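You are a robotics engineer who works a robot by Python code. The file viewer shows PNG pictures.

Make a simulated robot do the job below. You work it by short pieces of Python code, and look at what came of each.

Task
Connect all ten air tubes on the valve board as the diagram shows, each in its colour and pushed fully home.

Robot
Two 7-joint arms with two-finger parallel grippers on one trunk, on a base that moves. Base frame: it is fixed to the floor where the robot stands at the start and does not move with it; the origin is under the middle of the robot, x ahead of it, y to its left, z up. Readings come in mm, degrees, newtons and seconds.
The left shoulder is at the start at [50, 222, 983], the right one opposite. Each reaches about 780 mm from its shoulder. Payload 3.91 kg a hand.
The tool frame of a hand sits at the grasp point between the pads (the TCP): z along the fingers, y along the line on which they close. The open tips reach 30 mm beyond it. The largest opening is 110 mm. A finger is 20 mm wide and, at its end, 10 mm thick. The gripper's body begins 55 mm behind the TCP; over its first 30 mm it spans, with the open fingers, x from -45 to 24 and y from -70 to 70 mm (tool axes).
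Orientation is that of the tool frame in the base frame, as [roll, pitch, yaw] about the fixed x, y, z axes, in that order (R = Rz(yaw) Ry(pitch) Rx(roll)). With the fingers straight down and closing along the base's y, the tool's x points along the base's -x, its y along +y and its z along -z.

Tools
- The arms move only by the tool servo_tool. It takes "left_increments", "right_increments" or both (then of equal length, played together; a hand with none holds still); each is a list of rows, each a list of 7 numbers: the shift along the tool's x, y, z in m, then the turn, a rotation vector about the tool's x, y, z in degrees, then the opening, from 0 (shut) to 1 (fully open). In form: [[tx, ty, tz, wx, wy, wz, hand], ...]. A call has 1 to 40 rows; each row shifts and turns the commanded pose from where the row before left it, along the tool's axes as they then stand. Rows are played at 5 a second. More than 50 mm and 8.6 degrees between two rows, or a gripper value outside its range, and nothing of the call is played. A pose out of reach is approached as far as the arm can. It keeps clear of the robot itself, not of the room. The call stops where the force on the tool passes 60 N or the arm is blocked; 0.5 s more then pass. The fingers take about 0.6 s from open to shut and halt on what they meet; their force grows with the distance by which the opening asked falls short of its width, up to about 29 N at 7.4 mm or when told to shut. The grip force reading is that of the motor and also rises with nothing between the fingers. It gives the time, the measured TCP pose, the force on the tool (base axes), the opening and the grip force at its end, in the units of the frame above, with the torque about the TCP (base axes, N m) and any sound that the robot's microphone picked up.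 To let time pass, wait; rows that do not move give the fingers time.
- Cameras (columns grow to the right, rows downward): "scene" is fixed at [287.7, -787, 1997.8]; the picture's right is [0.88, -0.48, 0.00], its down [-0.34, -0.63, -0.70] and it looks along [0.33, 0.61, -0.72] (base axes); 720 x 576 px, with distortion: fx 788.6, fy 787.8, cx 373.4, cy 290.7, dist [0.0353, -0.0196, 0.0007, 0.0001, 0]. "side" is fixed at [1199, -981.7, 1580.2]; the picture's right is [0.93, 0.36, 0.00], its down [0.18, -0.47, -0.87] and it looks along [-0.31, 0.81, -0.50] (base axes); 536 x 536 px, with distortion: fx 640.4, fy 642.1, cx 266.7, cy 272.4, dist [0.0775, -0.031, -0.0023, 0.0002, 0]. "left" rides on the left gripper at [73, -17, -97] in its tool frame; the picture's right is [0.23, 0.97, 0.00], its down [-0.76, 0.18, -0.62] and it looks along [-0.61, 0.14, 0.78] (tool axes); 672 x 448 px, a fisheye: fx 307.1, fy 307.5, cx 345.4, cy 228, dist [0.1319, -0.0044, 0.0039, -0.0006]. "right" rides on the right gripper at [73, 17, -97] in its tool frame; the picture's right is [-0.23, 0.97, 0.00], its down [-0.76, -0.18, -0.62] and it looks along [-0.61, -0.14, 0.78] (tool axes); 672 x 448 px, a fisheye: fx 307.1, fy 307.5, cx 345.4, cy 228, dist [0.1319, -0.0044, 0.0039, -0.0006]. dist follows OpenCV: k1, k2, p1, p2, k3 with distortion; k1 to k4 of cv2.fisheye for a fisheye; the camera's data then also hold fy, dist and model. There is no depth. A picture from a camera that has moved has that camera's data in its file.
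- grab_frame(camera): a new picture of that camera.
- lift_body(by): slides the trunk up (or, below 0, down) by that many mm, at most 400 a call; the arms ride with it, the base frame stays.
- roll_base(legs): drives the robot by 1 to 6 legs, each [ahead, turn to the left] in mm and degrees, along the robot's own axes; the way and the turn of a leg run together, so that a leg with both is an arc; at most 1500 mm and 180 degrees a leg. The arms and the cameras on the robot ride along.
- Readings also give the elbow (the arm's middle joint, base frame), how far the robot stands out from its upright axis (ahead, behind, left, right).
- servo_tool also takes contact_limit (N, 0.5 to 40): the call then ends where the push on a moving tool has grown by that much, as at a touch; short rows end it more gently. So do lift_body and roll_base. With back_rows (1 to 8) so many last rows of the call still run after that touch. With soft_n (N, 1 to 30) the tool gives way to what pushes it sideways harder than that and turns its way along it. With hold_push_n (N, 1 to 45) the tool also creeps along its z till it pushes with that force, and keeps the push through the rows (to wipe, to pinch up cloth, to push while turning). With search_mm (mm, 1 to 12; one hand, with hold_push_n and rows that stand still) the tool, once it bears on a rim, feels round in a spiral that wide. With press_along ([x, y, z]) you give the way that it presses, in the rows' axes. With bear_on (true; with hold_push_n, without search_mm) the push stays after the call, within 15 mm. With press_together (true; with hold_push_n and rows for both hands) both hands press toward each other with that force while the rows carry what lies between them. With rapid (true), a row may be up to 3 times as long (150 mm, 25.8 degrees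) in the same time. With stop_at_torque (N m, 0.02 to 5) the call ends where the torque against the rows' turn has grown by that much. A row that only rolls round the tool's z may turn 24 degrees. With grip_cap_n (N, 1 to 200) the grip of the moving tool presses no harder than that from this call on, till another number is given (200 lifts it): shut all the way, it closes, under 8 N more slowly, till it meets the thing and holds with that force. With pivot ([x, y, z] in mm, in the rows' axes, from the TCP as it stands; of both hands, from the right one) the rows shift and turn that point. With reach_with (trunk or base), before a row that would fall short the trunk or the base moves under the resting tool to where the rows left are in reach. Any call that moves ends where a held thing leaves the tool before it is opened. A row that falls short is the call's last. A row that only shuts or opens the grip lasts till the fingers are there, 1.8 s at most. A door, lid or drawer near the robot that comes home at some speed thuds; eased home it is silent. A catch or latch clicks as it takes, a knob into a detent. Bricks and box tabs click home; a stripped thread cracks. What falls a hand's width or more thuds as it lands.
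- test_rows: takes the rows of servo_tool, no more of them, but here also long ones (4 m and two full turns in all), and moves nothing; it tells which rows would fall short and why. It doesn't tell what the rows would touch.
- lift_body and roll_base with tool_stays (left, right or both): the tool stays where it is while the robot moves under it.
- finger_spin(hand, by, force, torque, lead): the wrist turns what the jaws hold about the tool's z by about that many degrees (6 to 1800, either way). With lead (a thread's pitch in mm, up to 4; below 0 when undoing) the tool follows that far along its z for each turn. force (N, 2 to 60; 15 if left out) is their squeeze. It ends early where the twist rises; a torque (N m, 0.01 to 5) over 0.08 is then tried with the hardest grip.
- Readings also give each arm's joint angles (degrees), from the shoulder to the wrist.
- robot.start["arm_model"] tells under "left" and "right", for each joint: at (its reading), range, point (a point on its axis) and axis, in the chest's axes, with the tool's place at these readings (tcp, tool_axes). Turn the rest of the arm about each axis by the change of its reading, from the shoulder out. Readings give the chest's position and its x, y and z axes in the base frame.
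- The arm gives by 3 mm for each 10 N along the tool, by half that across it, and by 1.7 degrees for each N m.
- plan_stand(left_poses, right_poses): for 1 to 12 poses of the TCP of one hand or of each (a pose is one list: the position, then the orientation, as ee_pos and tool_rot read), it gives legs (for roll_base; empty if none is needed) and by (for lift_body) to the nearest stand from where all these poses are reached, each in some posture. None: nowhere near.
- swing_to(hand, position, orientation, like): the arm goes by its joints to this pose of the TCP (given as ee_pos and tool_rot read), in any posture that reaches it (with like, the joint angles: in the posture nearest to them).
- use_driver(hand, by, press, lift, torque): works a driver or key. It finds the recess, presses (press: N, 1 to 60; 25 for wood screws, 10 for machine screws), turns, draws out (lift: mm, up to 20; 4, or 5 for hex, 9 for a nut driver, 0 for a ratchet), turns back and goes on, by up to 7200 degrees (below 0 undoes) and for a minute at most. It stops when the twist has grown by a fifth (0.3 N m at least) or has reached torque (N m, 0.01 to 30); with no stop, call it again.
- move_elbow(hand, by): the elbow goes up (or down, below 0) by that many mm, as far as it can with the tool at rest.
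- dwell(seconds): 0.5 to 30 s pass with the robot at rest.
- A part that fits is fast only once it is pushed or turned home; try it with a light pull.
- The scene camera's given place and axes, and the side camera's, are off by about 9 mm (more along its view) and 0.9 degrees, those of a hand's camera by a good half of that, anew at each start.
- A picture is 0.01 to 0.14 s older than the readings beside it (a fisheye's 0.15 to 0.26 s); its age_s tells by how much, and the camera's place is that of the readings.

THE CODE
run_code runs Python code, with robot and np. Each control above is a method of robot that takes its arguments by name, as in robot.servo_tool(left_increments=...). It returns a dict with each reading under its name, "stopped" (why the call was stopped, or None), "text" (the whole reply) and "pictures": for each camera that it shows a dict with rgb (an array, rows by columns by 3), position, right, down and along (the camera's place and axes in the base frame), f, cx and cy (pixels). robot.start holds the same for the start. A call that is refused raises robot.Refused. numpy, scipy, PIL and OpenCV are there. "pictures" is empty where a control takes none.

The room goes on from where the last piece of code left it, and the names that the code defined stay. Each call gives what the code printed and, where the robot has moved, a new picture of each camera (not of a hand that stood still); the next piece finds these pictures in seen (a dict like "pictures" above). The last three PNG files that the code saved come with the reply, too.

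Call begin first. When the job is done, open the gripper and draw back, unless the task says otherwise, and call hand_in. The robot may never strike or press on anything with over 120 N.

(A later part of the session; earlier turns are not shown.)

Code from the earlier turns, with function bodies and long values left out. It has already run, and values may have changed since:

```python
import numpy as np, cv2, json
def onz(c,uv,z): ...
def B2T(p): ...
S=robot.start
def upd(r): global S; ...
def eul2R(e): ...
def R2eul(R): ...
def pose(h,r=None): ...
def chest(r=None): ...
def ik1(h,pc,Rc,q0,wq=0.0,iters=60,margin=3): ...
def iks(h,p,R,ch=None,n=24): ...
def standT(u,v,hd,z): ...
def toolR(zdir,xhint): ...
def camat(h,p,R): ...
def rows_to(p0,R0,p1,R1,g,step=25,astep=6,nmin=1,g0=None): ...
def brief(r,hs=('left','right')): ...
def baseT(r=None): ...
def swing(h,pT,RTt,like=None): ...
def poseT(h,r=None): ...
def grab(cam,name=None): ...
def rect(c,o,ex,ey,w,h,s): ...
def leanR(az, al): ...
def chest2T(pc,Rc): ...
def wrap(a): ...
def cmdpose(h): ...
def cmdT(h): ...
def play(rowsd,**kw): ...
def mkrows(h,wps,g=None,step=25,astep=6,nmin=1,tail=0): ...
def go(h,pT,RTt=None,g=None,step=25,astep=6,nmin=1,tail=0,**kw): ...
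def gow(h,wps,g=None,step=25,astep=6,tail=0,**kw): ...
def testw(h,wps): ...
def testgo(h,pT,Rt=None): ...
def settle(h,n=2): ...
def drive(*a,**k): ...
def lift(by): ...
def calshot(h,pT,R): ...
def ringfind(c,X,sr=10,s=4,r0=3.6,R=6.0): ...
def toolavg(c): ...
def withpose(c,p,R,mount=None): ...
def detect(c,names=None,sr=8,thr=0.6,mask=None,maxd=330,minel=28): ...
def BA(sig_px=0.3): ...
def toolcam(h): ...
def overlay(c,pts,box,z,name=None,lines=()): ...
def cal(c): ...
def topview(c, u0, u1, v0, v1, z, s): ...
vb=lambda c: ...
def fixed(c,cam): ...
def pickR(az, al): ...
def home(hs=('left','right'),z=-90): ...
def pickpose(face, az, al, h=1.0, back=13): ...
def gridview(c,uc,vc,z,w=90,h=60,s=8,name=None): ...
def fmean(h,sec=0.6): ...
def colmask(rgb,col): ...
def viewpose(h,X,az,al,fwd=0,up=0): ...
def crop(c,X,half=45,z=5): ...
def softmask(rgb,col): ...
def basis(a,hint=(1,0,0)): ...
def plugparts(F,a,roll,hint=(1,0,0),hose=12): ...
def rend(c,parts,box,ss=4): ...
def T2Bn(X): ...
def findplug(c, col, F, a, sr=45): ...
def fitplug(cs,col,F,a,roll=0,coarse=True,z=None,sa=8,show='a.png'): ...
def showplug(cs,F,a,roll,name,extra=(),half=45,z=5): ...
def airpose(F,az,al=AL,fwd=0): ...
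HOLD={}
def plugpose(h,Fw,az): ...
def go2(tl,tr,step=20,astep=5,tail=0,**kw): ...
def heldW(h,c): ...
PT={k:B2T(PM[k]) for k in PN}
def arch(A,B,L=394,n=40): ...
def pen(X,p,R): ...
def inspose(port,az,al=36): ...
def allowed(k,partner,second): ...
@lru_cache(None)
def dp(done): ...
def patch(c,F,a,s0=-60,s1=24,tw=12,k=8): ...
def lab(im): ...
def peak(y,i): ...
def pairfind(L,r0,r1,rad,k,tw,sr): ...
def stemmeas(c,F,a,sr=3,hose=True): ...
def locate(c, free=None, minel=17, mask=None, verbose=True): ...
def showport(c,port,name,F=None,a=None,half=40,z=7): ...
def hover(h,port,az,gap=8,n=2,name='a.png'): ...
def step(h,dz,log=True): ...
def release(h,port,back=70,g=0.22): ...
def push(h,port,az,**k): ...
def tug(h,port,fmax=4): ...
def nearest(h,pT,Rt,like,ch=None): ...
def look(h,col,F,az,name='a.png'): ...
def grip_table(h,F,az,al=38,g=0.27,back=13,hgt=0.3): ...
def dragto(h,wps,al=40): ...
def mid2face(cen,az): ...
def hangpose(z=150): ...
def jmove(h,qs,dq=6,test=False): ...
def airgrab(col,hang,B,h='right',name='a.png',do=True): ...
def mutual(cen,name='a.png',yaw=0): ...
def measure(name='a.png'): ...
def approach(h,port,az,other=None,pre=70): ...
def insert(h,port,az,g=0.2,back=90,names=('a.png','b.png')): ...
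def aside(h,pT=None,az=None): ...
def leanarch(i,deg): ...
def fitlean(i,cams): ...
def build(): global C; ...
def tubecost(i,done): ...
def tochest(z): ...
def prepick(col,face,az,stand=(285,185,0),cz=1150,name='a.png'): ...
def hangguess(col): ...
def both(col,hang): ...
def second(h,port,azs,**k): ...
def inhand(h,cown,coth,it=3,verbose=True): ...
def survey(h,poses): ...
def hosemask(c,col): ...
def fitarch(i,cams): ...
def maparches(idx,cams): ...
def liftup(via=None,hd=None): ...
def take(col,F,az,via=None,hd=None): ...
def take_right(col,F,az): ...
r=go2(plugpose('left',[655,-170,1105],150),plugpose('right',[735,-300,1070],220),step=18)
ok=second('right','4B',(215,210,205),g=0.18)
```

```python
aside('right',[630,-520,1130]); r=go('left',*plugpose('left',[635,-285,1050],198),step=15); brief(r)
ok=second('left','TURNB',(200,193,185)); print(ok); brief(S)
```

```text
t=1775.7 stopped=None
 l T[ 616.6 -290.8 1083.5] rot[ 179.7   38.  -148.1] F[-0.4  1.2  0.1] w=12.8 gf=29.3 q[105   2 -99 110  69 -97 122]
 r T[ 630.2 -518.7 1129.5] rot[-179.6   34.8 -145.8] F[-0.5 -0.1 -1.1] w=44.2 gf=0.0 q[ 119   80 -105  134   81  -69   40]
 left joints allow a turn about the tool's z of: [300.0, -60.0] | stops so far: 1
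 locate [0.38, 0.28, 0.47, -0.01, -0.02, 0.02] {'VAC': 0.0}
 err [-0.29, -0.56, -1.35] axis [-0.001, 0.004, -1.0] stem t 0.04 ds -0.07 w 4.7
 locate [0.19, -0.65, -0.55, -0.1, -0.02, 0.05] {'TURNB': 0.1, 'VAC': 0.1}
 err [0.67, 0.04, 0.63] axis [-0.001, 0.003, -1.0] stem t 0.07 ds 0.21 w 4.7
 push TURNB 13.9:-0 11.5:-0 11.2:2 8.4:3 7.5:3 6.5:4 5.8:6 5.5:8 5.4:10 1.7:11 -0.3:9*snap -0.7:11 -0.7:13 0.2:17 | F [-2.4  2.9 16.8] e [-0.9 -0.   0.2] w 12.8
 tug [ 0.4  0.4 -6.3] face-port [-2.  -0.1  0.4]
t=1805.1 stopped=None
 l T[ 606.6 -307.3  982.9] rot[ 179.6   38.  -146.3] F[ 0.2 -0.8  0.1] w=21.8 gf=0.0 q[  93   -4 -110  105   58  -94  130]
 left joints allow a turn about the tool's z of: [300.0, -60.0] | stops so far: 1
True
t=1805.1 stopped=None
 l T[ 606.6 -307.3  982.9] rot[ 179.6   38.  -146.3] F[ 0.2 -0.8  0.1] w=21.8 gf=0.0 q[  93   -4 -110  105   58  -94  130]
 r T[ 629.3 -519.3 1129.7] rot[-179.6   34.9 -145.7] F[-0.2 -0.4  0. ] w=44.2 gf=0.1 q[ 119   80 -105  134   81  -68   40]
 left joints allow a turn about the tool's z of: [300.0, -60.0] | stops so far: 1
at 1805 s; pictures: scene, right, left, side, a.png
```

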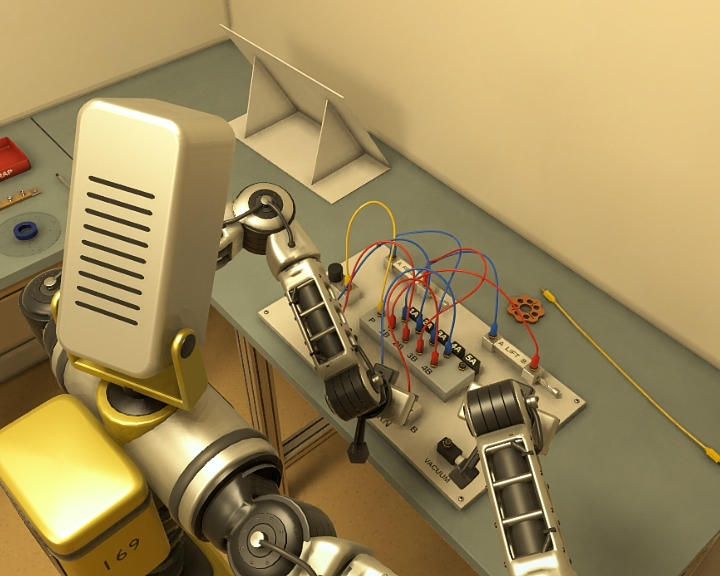

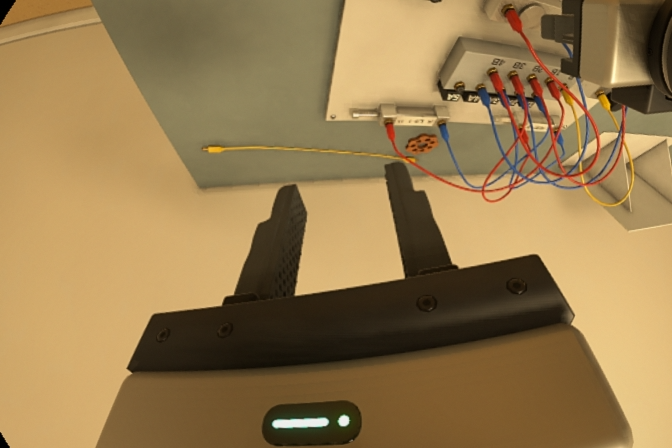

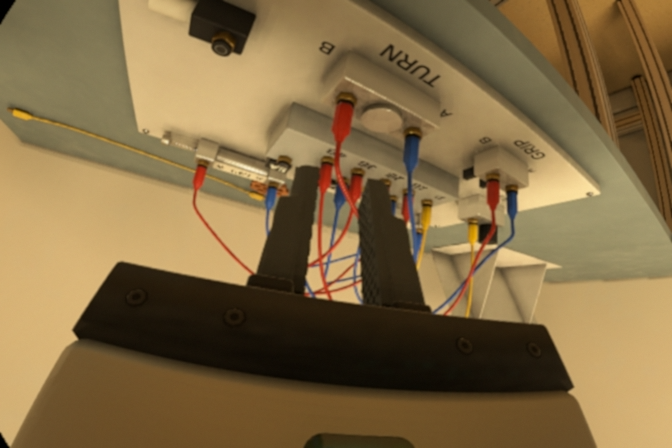

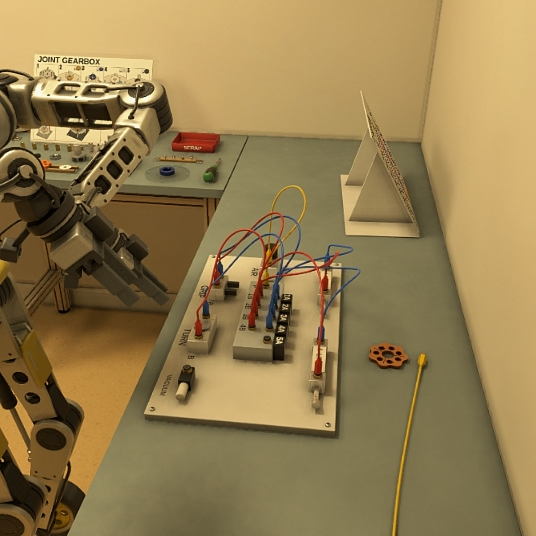

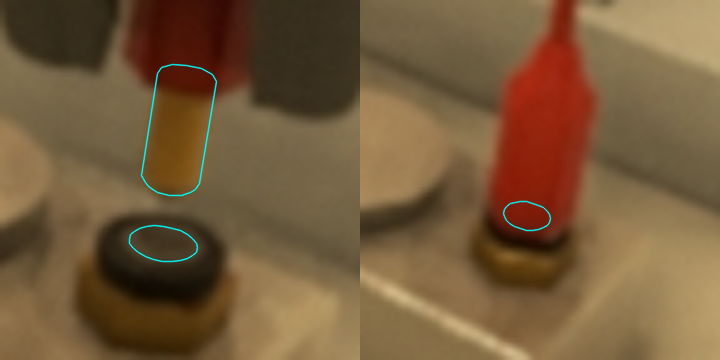

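```python
p,R=cmdT('left'); r=gow('left',[(p-R[:,2]*20+[0,0,10],R),(p+[-20,0,160],R)],step=18,g=0.27); brief(r,['left'])
r=home(z=-10); brief(r)
r=drive(345,-460,-58); brief(r)
print(S.get('chest_position', None), [k for k in S.keys()])
```

```text
t=1807.5 stopped=None
 l T[ 586.9 -307.6 1143.5] rot[ 179.6   38.  -146.2] F[ 0.2 -0.3  0.6] w=29.7 gf=0.1 q[ 115   -1  -94  109   81 -100  124]
 left joints allow a turn about the tool's z of: [290.0, -50.0] | stops so far: 1
t=1809.9 stopped=None
 l T[ 642.7  -26.7 1211.7] rot[-179.7   35.1 -163.1] F[-0.1 -0.5 -0.5] w=29.7 gf=0.0 q[117  62 -89 123  83 -86  62]
 r T[ 666.7 -487.9 1210.3] rot[-179.8   34.7 -163. ] F[-0.1  1.3 -0.5] w=44.2 gf=0.0 q[124  61 -98 123  85 -83  62]
 left joints allow a turn about the tool's z of: [230.0, -110.0] | right joints allow a turn about the tool's z of: [110.0, -230.0] | stops so far: 1
drive [[0.0, -58.0], [222.0, 0.0], [0.0, -3.0]] -> [ 334.3 -466.   -60.2] None
t=1815.0 stopped=None
 l T[ 756.1 -729.9 1212.3] rot[179.8  35.1 133.4] F[0.7 0.3 0.4] w=29.7 gf=0.2 q[117  62 -89 123  83 -86  61]
 r T[ 356.7 -961.2 1211.3] rot[-179.9   35.   134. ] F[-0.4 -0.2 -0.6] w=44.2 gf=0.0 q[124  61 -98 123  85 -83  62]
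 stops so far: 1
None ['stopped', 'text', 'time', 'left_ee_pos', 'left_tool_rot', 'left_contact_force', 'left_moment', 'left_gripper_width', 'left_grip_force', 'left_joint angles', 'left_elbow', 'right_ee_pos', 'right_tool_rot', 'right_contact_force', 'right_moment', 'right_gripper_width', 'right_grip_force', 'right_joint angles', 'right_elbow', 'trunk travel left (down, up)', 'robot x, y, heading', 'stands out', 'chest position', 'chest axes', 'stops so far', 'pictures']
at 1815 s; pictures: scene, right, left, side
```

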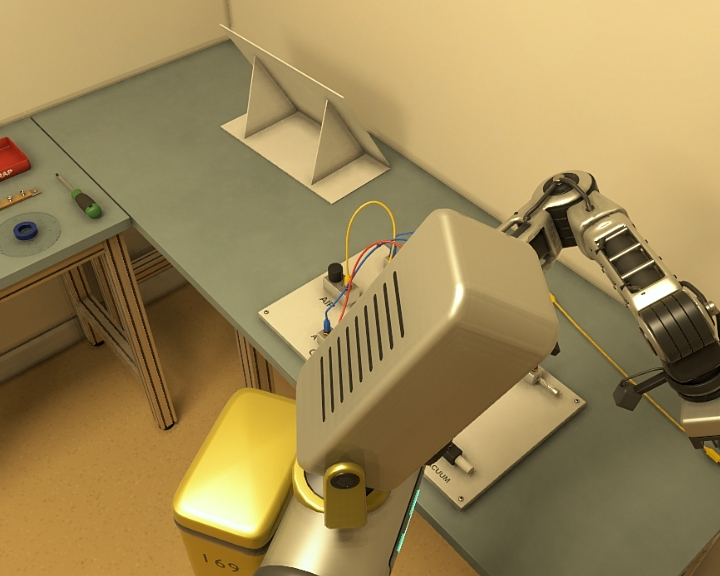

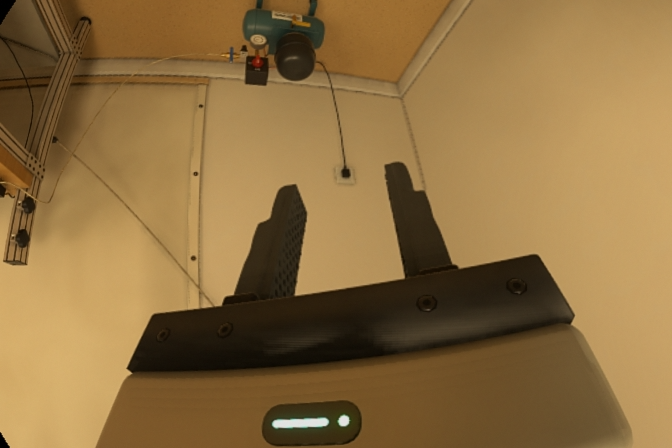

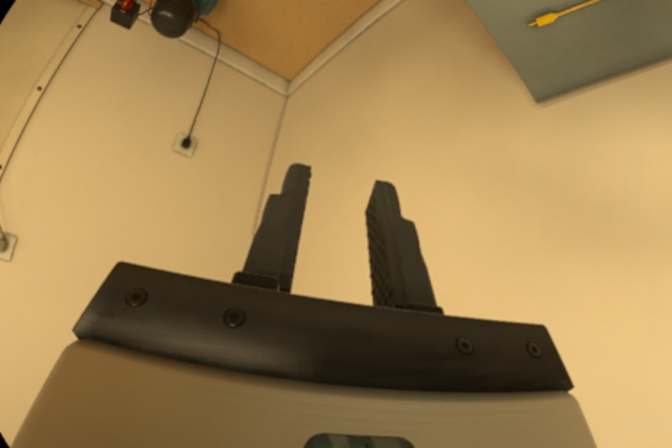

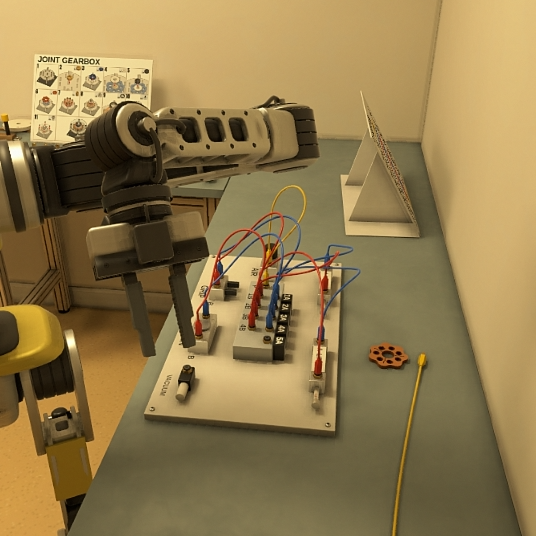

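```python
print(B2T(S['chest position']), S['trunk travel left (down, up)'], B2T(S['left_elbow']))
face=np.array([1015.,-690]); 
p,R=pickpose(face,-97,38,h=45)
W=[(np.array([780,-740,1150.]),leanR(200,0)),(np.array([930,-680,1080.]),pickR(-96,55)),(p+[0,10,80],R),(p,R),(p-[0,0,50],R)]
print(testw('left',W))
```

```text
[ 336.6 -464.2 1223.4] [-465.0, 17.0] [ 845.  -391.7 1295.6]
every row is in reach
at 1815 s; pictures: scene, side
```

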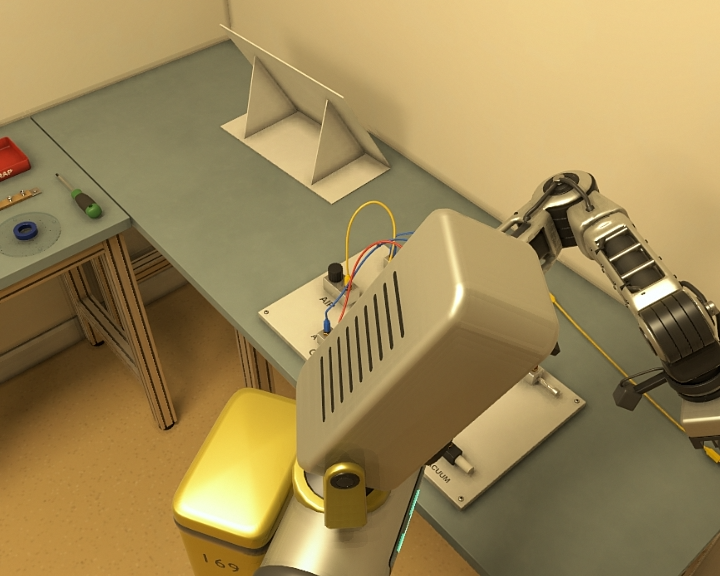

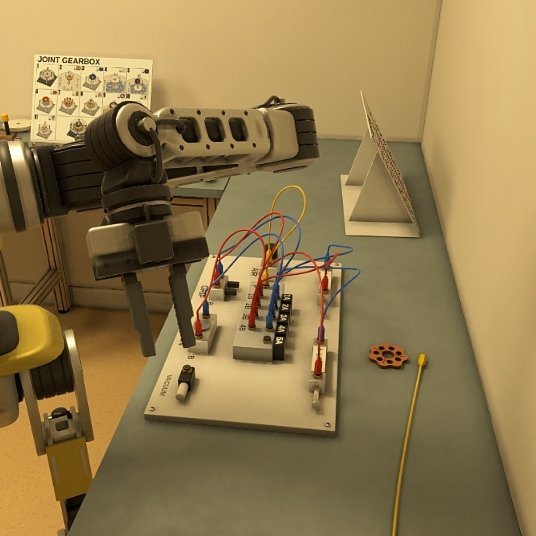

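```python
r=gow('left',W[:3],step=20,g=0.27,tail=2); brief(r,['left']); print('elbow',B2T(S['left_elbow']))
```

```text
t=1822.8 stopped=None
 l T[1017.1 -649.9  969.3] rot[180.  -52.  -82.7] F[0. 0. 0.] w=29.7 gf=0.0 q[ 71  78 -96  67 155 -44  94]
 left joints allow a turn about the tool's z of: [270.0, -80.0] | stops so far: 1
elbow [ 842.4 -318.9 1199.6]
at 1823 s; pictures: scene, left, side
```

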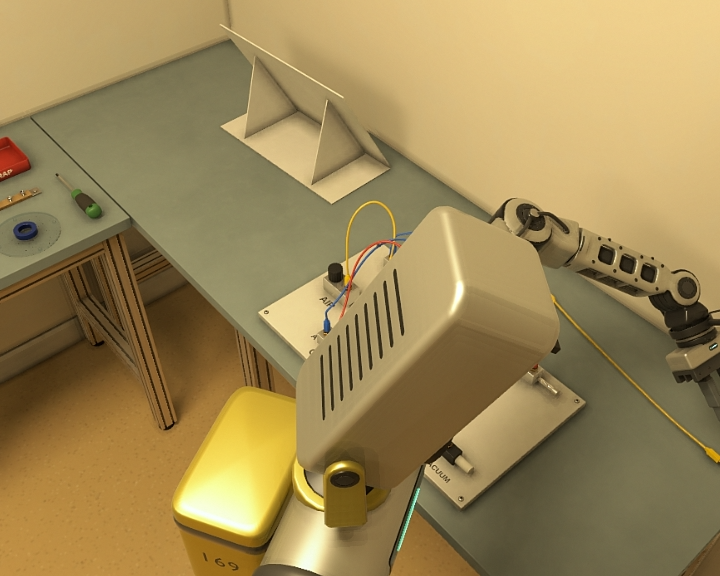

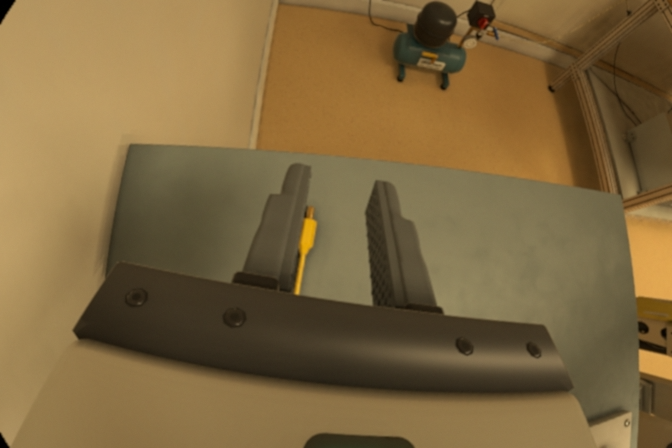

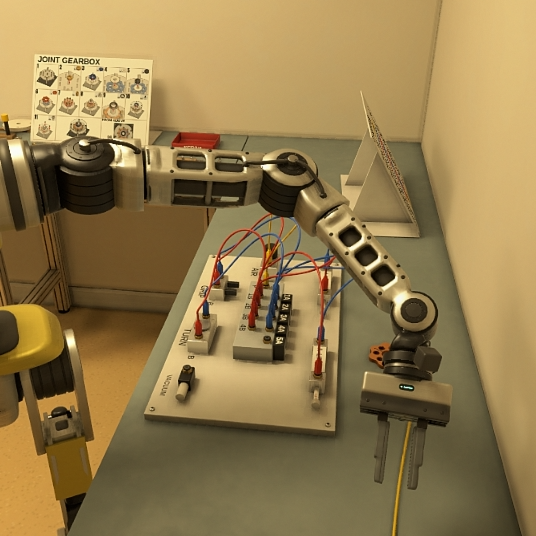

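```python
c=cal(grab('left'))
X=B2T(onz(c,(309,221),826.06)); X2=B2T(onz(c,(303,256),826.06)); print(X,X2,np.degrees(np.arctan2(*(X-X2)[[1,0]])))
face=X[:2]
p,R=pickpose(face,-98,38,h=45); print(testw('left',[(p,R),(p-[0,0,50],R)]))
r=go('left',p,R,step=14,tail=3); brief(r,['left']); print('elbow',B2T(S['left_elbow']))
F,az=look('left','yellow',face,-98)
```

```text
[1021.7 -687.1  826.1] [1025.3 -655.7  826.1] -96.57005237583078
every row is in reach
t=1824.6 stopped=None
 l T[1024.9 -657.7  889.9] rot[179.9 -52.  -83.7] F[0.3 0.1 0.7] w=29.7 gf=0.0 q[ 47  66 -71  50 152 -49  86]
 left joints allow a turn about the tool's z of: [270.0, -90.0] | stops so far: 1
elbow [ 834.9 -357.  1133.8]
 face [1021.6 -688.6  826. ] az -98.2 cost 39
at 1825 s; pictures: scene, left, side, a.png
```

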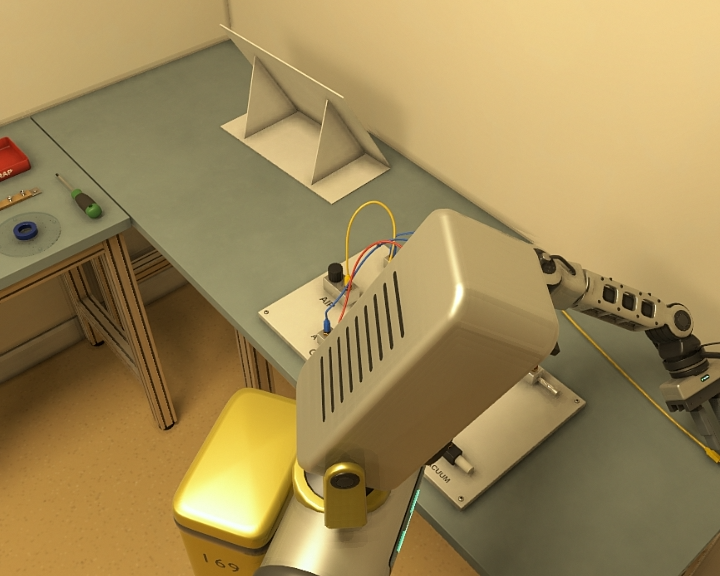

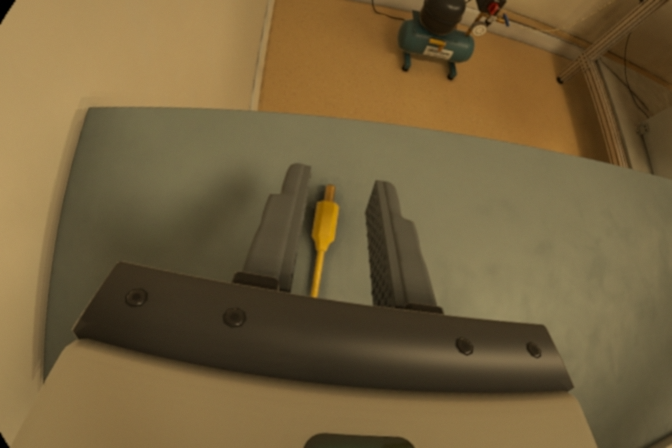

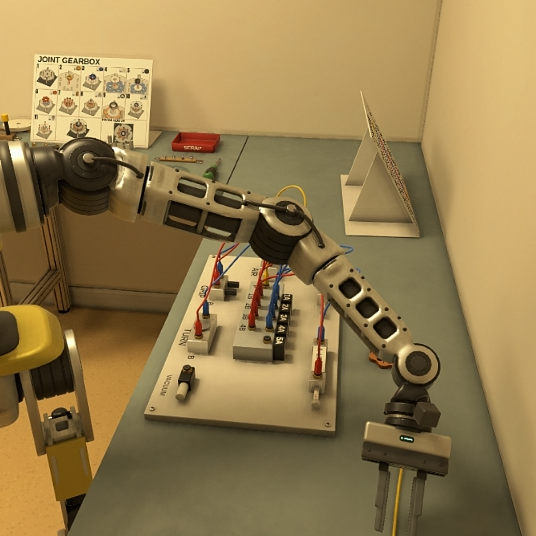

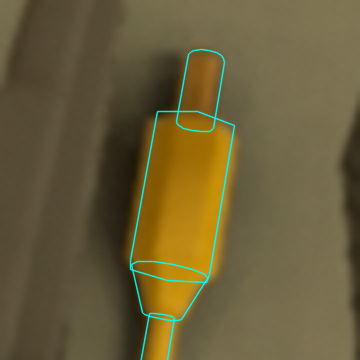

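```python
ok=take_right('yellow',F,az); print(ok); brief(S); print(HOLD)
```

```text
touch z 818.5 F 3.4; w 12.5 gf 29.0 [ 0.3 -0.4  2.8]
t=1847.9 stopped=None
 l T[ 612.4 -775.3 1359.8] rot[-179.9   20.1  114.1] F[-0.3 -0.2 -0.3] w=12.5 gf=29.2 q[136  28 -89  89 117 -98  45]
 left joints allow a turn about the tool's z of: [220.0, -150.0] | stops so far: 1
drive [[0.0, 36.0]] -> [ 340.6 -466.4  -24.5] None
 guess [ 801.9 -612.2  986.7] seen [ 818.2 -588.8  986.7] score 0.56
 hanging [ 818.9 -589.3  972.7] [0.015, 0.032, -0.999] cost 121 vs guess [ 0.7 -0.5 -2. ]
 in tool [ 7.1 -1.  35.5] cost 160
 w 12.8 28.8
t=1881.5 stopped=None
 l T[ 770.7 -538.6 1157.4] rot[-179.4   37.8  127.9] F[-0.1 -0.9 -0.5] w=12.5 gf=28.5 q[111  55 -95 125  88 -60  33]
 r T[ 707.7 -687.2 1159.1] rot[ 179.8   33.  -148.3] F[-0.6 -0.8 -0.6] w=12.8 gf=28.7 q[ 124   38 -108  118   94  -55   40]
 left joints allow a turn about the tool's z of: [200.0, -140.0] | stops so far: 1
left F [4.07, 0.3, 35.58] [[0.01, 4.8, 0.0], [-0.01, 4.87, 0.0]]
right F [7.23, 0.47, 34.46] [[0.01, 5.14, 0.07], [0.08, 4.47, -0.91]]
True
t=1882.5 stopped=None
 l T[ 770.8 -538.8 1157.7] rot[-179.4   37.8  127.9] F[ 0.7 -0.8 -0.2] w=12.5 gf=29.1 q[111  55 -95 125  88 -60  33]
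 r T[ 707.7 -687.2 1159.1] rot[ 179.8   33.  -148.3] F[ 0.9 -1.2  0.1] w=12.8 gf=28.8 q[ 124   38 -108  118   94  -55   40]
 stops so far: 1
{'left': {'F': array([ 4.1,  0.3, 35.6]), 'a': array([0.6, 0. , 0.8])}, 'right': {'F': array([ 7.2,  0.5, 34.5]), 'a': array([0.6, 0. , 0.8])}}
at 1883 s; pictures: scene, right, left, side, b.png, a.png
```

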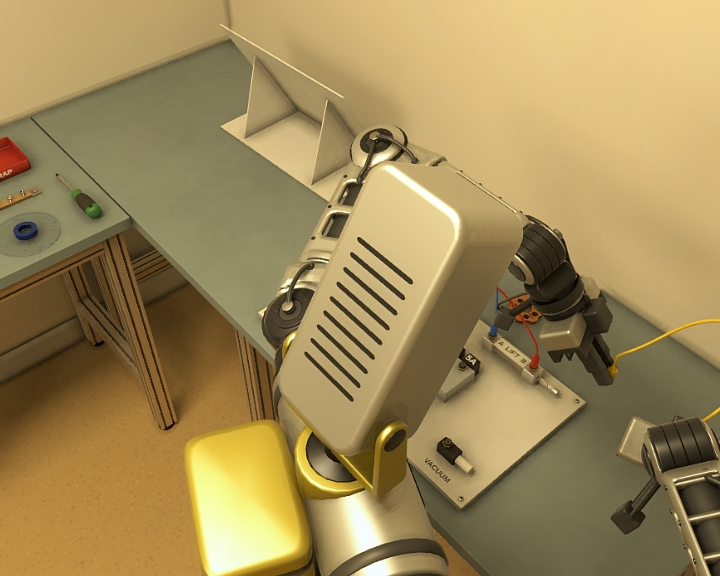

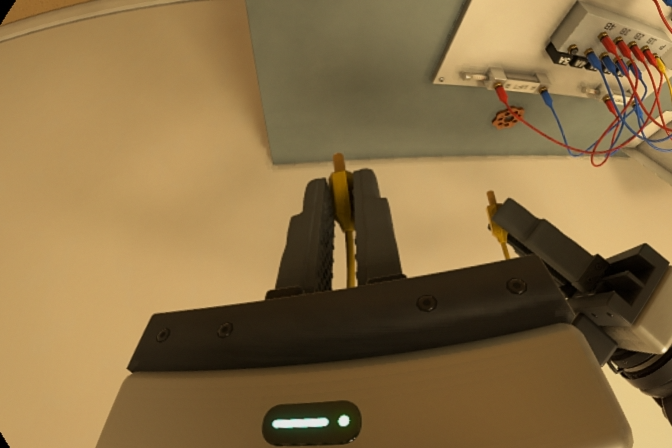

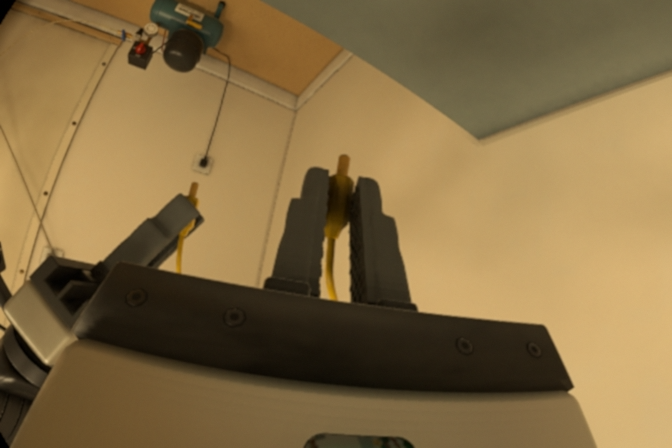

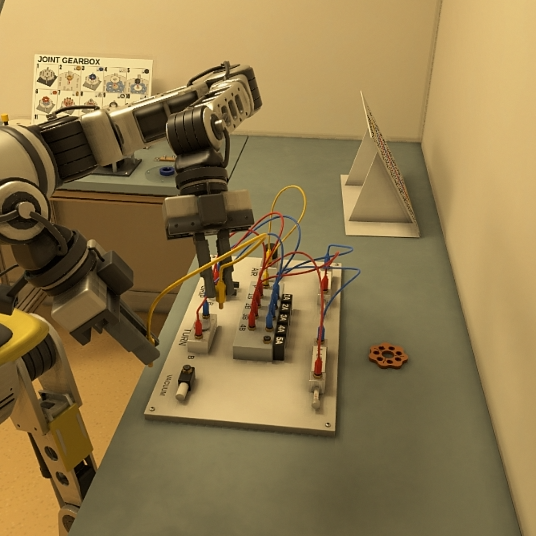

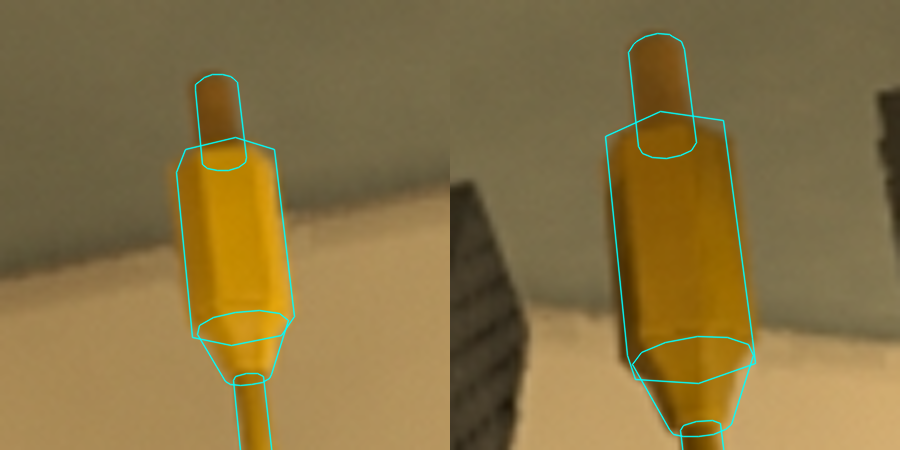

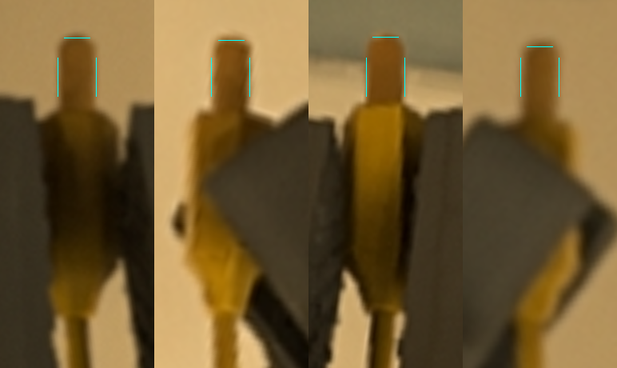

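```python
measure(); print({h:(np.round(HOLD[h]['F'],2).tolist(),np.round(HOLD[h]['a'],3).tolist()) for h in HOLD})
```

```text
left F [4.1, 0.28, 35.57] [[-0.0, 4.81, 0.01], [-0.01, 4.79, -0.11]]
right F [7.26, 0.47, 34.48] [[0.01, 5.13, 0.14], [0.1, 4.42, -0.86]]
{'left': ([4.1, 0.28, 35.57], [0.616, 0.0, 0.788]), 'right': ([7.26, 0.47, 34.48], [0.595, 0.0, 0.804])}
at 1884 s; pictures: scene, side, a.png
```

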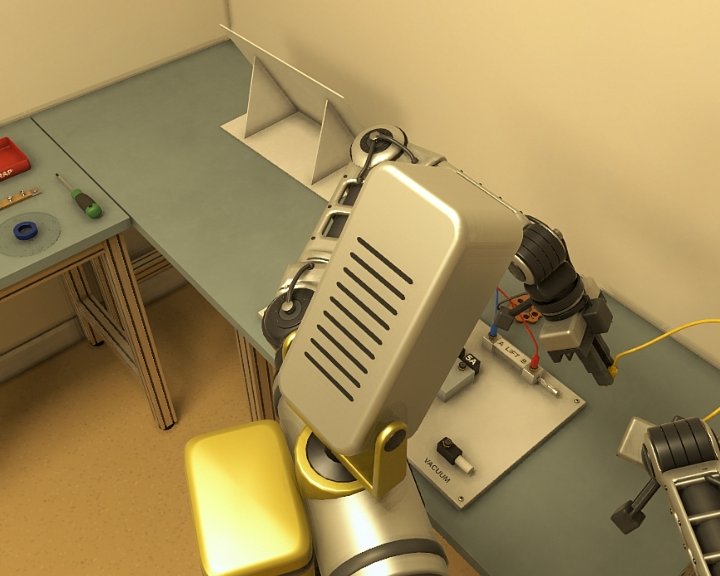

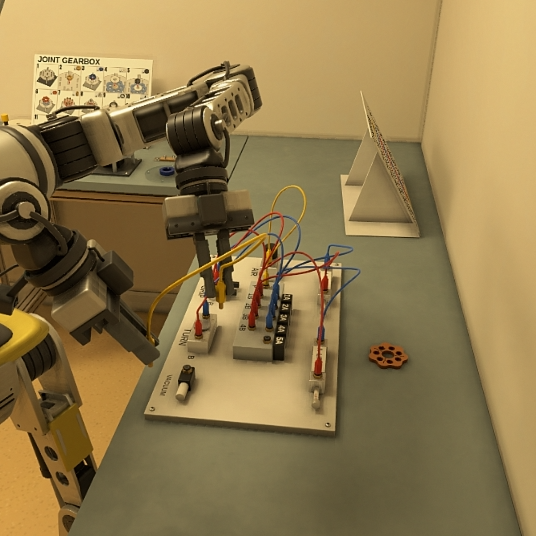

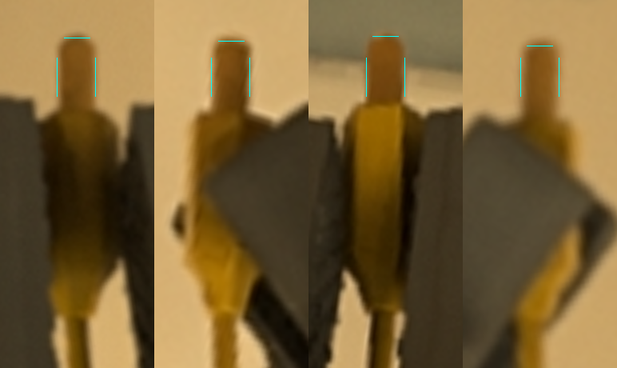

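```python
r=drive(215,-350,3,back=True); brief(r)
r=go2(plugpose('left',[650,-265,1115],165),plugpose('right',[765,-365,1060],232),step=18); brief(r)
for az in (240,235,230):
    p2,R=plugpose('right',PT['5A']+[0,0,20],az); print(az,testw('right',[(p2-R[:,2]*70+[0,0,25],R),(p2,R),(p2-[0,0,28],R),(p2-R[:,2]*90,R)])[:200])
```

```text
drive [[0.0, -18.0], [-171.0, 0.0], [0.0, 46.0]] -> [ 210.6 -348.7    3.5] None
t=1888.2 stopped=None
 l T[ 627.7 -211.4 1158.3] rot[-179.9   38.   155.3] F[-0.9  0.   0.7] w=12.5 gf=28.8 q[111  55 -94 125  88 -60  33]
 r T[ 640.5 -373.  1158.5] rot[ 179.7   32.7 -120.7] F[-0.4  0.5  0.1] w=12.8 gf=28.6 q[ 123   38 -107  118   95  -55   40]
 stops so far: 1
t=1890.2 stopped=None
 l T[ 630.5 -259.8 1145.8] rot[-179.9   37.9  179.2] F[-0.5 -0.8 -0.8] w=12.5 gf=28.9 q[112  37 -96 126  72 -74  76]
 r T[ 758.6 -378.1 1091.3] rot[-180.    36.5 -114.4] F[ 1.5 -0.4  0.4] w=12.8 gf=28.9 q[ 106   34 -108   94   96  -45   12]
 left joints allow a turn about the tool's z of: [250.0, -100.0] | right joints allow a turn about the tool's z of: [190.0, -180.0] | stops so far: 1
240 every row is in reach
235 every row is in reach
230 every row is in reach
at 1890 s; pictures: scene, right, left, side
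```

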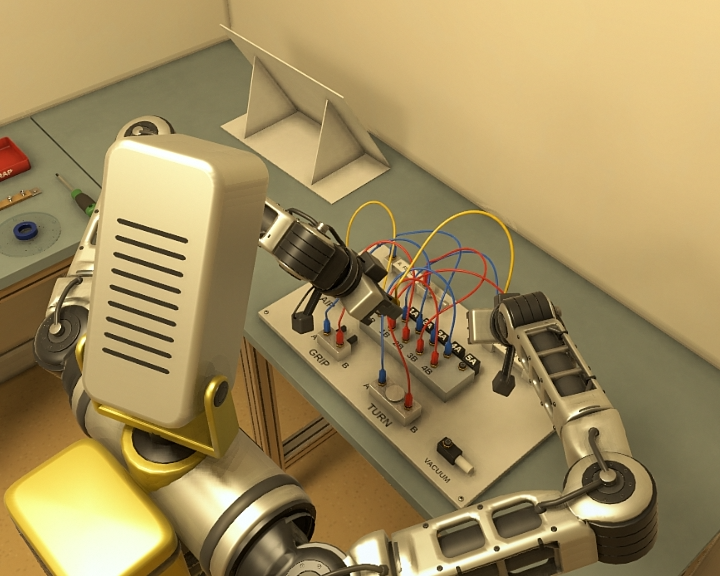

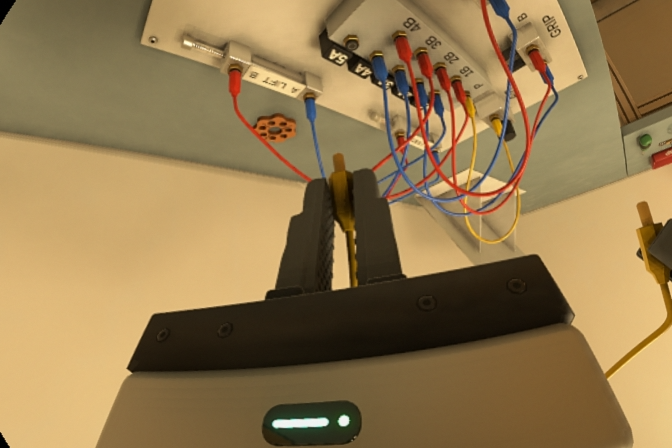

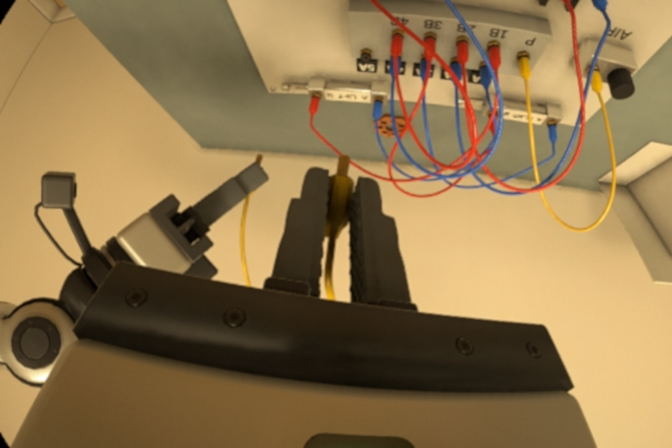

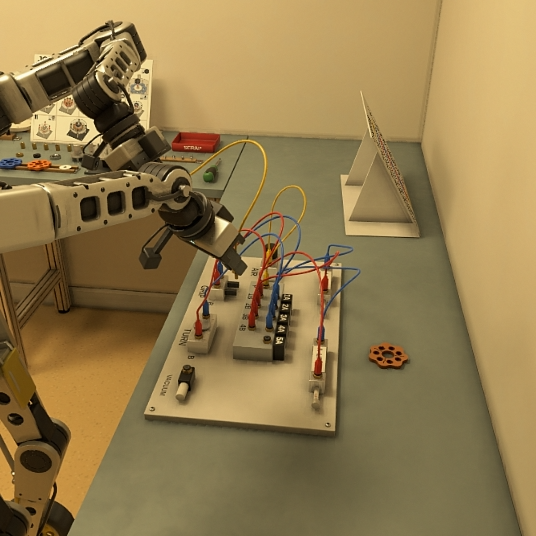

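```python
r=go2(plugpose('left',[662,-270,1080],166),plugpose('right',[775,-350,1020],234),step=15); brief(r)
ok=second('right','5A',(235,230,240),g=0.19); print(ok); brief(S)
```

```text
t=1891.5 stopped=None
 l T[ 640.5 -265.6 1110.8] rot[179.8  37.8 179.8] F[ 0.2  0.7 -1.6] w=12.5 gf=29.1 q[ 108   35 -100  125   65  -71   79]
 r T[ 768.3 -362.3 1050.9] rot[ 179.8   36.5 -112.3] F[-1.3  0.2  0.2] w=12.8 gf=28.5 q[ 102   30 -110   90   96  -40    8]
 left joints allow a turn about the tool's z of: [270.0, -130.0] | right joints allow a turn about the tool's z of: [190.0, -180.0] | stops so far: 1
 locate [0.3, -0.21, 0.07, -0.0, -0.01, -0.0] {'5A': 0.0}
 err [-2.09, -1.3, -0.64] axis [-0.005, 0.002, -1.0] stem t -0.87 ds 0.93 w 6.1
 locate [0.22, -0.82, -0.67, -0.02, -0.01, -0.0] {'5A': 0.0}
 err [0.89, 0.05, 0.08] axis [-0.002, -0.0, -1.0] stem t -0.67 ds 0.97 w 5.3
 push 5A 13.4:-0 10.4:-0 11.1:1 9.0:2 7.6:4 5.6:3 5.1:5 4.3:6 3.9:8 5.1:9 4.7:11 2.7:12 -0.4:9*snap -0.4:13 -0.4:14 -0.5:18 | F [-2.2 -2.1 17.8] e [-1.7  0.1 -0.5] w 12.8
 tug [ 0.2  0.5 -4.6] face-port [-1.   0.5 -0.4]
t=1922.6 stopped=None
 r T[ 770.4 -339.4  988.7] rot[ 180.    36.5 -110.8] F[ 0.3 -0.1 -0.7] w=20.4 gf=0.0 q[  94   26 -111   85   90  -35    9]
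 right joints allow a turn about the tool's z of: [160.0, -180.0] | stops so far: 1
True
t=1922.6 stopped=None
 l T[ 641.9 -266.  1110.9] rot[179.9  37.8 179.7] F[0.2 0.5 0.1] w=12.5 gf=29.3 q[ 108   35 -100  125   65  -71   79]
 r T[ 770.4 -339.4  988.7] rot[ 180.    36.5 -110.8] F[ 0.3 -0.1 -0.7] w=20.4 gf=0.0 q[  94   26 -111   85   90  -35    9]
 right joints allow a turn about the tool's z of: [160.0, -180.0] | stops so far: 1
at 1923 s; pictures: scene, right, left, side, a.png
```

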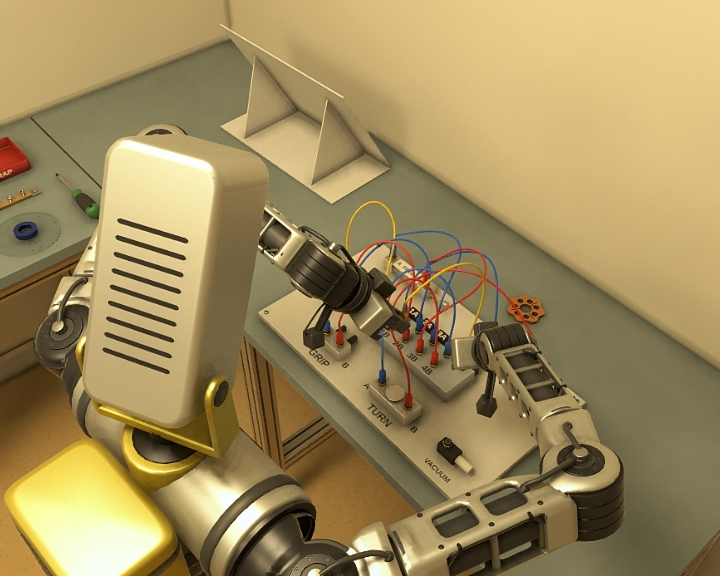

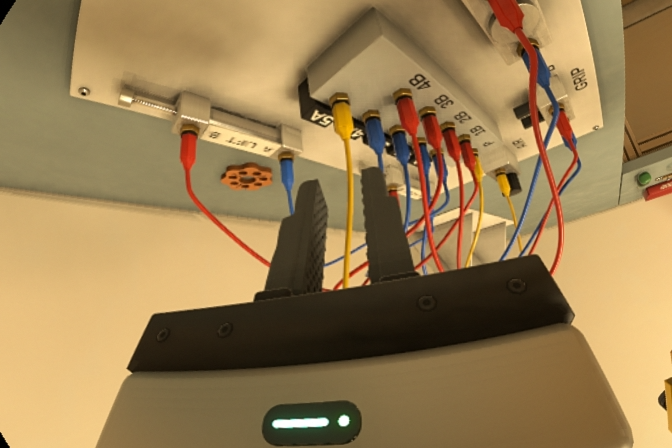

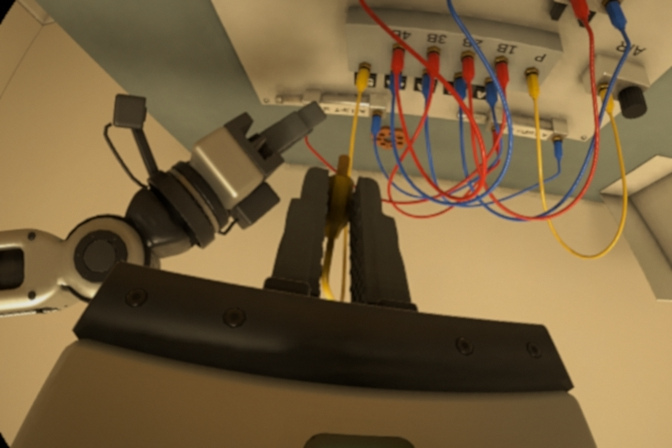

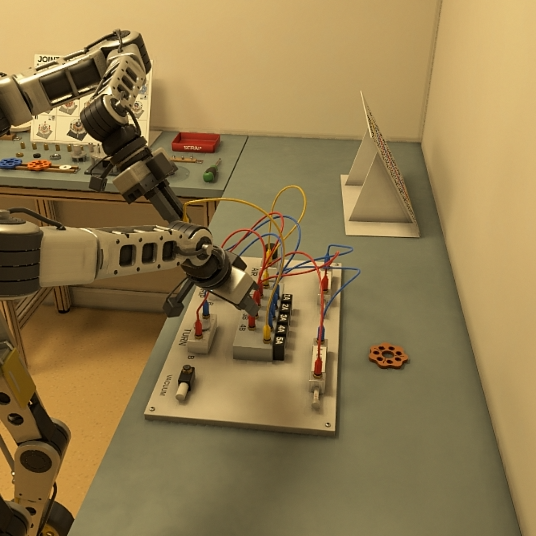

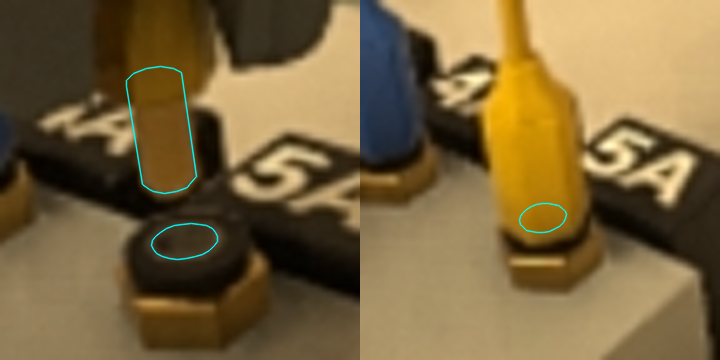

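```python
aside('right',[640,-610,1130]); r=go('left',*plugpose('left',[645,-380,1040],198),step=15); brief(r)
ok=second('left','VAC',(200,193,185)); print(ok); brief(S)
```

```text
t=1928.9 stopped=None
 l T[ 626.4 -384.7 1070.3] rot[-180.    37.9 -148.2] F[-0.6 -0.3 -0.2] w=12.5 gf=28.5 q[ 103   -3 -100  102   67  -95  119]
 r T[ 642.8 -609.2 1130.1] rot[ 179.8   35.1 -145.8] F[-0.  -0.5 -0.7] w=43.4 gf=0.1 q[ 124   82 -111  129   83  -67   33]
 left joints allow a turn about the tool's z of: [290.0, -60.0] | stops so far: 1
 locate [0.0, 0.0, 0.0, 0.0, 0.0, 0.0] {}
 err [0.36, -0.5, 0.46] axis [-0.001, 0.003, -1.0] stem t -0.03 ds -0.03 w 4.6
 locate [0.0, 0.0, 0.0, 0.0, 0.0, 0.0] {}
 err [-0.34, 0.66, 0.97] axis [-0.001, 0.003, -1.0] stem t -0.04 ds -0.05 w 4.6
 push VAC 11.8:-0 10.9:1 8.9:2 8.0:3 7.1:3 6.8:5 4.5:8 4.6:10 4.4:10 1.3:9 -0.3:10*snap -0.4:13 -0.4:15 -0.4:20 | F [-1.5  3.3 19.8] e [-0.5  0.2 -0.4] w 12.5
 tug [-0.7 -0.4 -6.3] face-port [-0.3  0.4 -0.2]
t=1959.3 stopped=None
 l T[ 606.5 -403.1  976.2] rot[ 180.    37.9 -146.2] F[-1.   1.4  0.4] w=21.4 gf=0.0 q[  92  -10 -110   97   58  -92  128]
 left joints allow a turn about the tool's z of: [250.0, -70.0] | stops so far: 1
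True
t=1959.3 stopped=None
 l T[ 606.5 -403.1  976.2] rot[ 180.    37.9 -146.2] F[-1.   1.4  0.4] w=21.4 gf=0.0 q[  92  -10 -110   97   58  -92  128]
 r T[ 642.5 -609.2 1130.6] rot[ 179.7   35.1 -145.9] F[0.6 0.2 0.3] w=43.4 gf=0.1 q[ 123   82 -111  130   82  -66   33]
 left joints allow a turn about the tool's z of: [250.0, -70.0] | stops so far: 1
at 1959 s; pictures: scene, right, left, side, a.png
```

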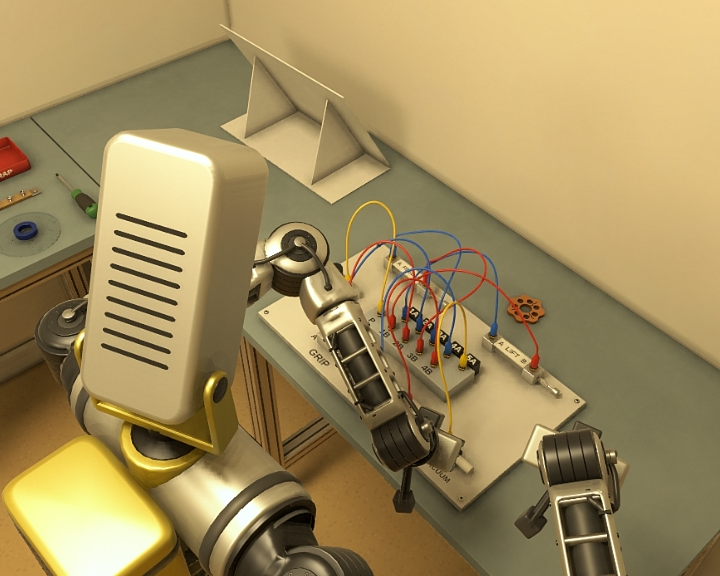

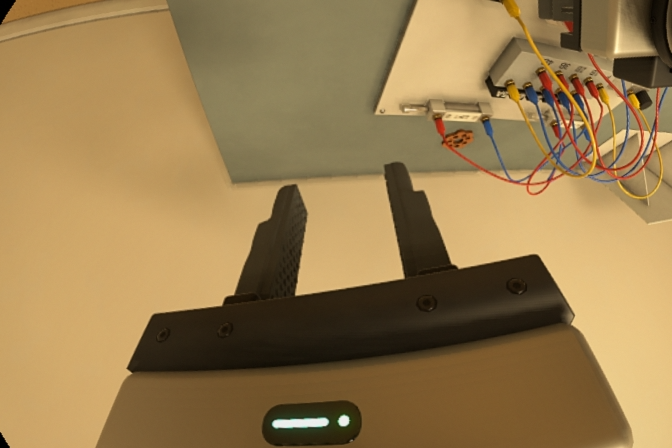

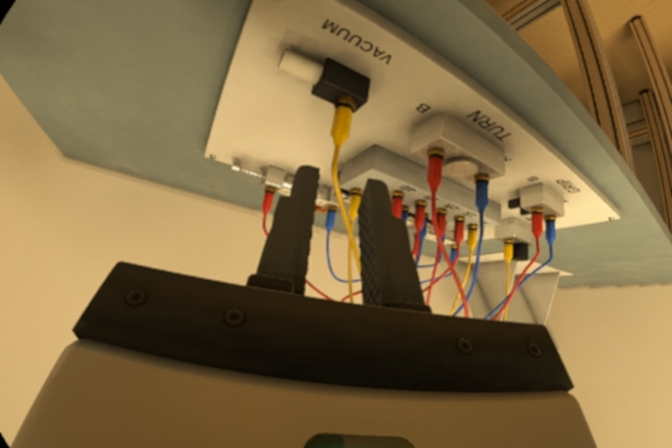

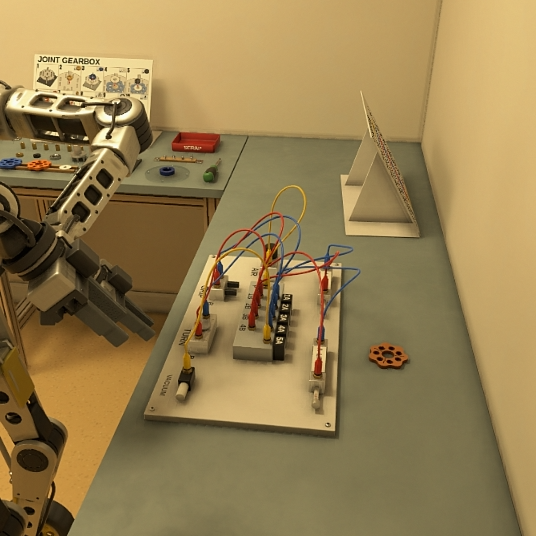

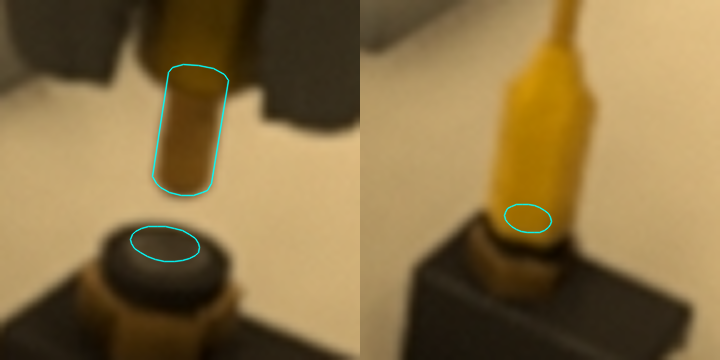

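```python
p,R=cmdT('left'); r=gow('left',[(p-R[:,2]*30+[0,0,10],R),(p+[-25,0,150],R),(np.array([600,-190,1140.]),leanR(175,35))],step=18,g=0.9,tail=2); brief(r,['left'])
print(list(PT.keys())); print({k:np.round(v).tolist() for k,v in PT.items()})
```

```text
t=1964.2 stopped=None
 l T[ 598.1 -191.9 1138.2] rot[ 179.9   34.7 -171.2] F[-0.2  0.6 -0.1] w=98.7 gf=0.0 q[111  50 -94 135  74 -81  79]
 left joints allow a turn about the tool's z of: [250.0, -90.0] | stops so far: 1
['AIR', 'P', '1B', '2B', '3B', '4B', '1A', '2A', '3A', '4A', '5A', 'FEEDA', 'FEEDB', 'LIFTA', 'LIFTB', 'GRIPA', 'GRIPB', 'TURNA', 'TURNB', 'VAC']
{'AIR': [778.0, 2.0, 876.0], 'P': [782.0, -92.0, 874.0], '1B': [774.0, -132.0, 874.0], '2B': [774.0, -170.0, 874.0], '3B': [774.0, -208.0, 874.0], '4B': [774.0, -246.0, 874.0], '1A': [808.0, -132.0, 874.0], '2A': [808.0, -170.0, 874.0], '3A': [808.0, -208.0, 874.0], '4A': [808.0, -246.0, 874.0], '5A': [808.0, -284.0, 874.0], 'FEEDA': [907.0, 14.0, 870.0], 'FEEDB': [907.0, -86.0, 870.0], 'LIFTA': [907.0, -266.0, 870.0], 'LIFTB': [907.0, -366.0, 870.0], 'GRIPA': [677.0, -58.0, 870.0], 'GRIPB': [677.0, -96.0, 870.0], 'TURNA': [677.0, -213.0, 870.0], 'TURNB': [677.0, -281.0, 870.0], 'VAC': [677.0, -378.0, 866.0]}
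at 1964 s; pictures: scene, left, side
```

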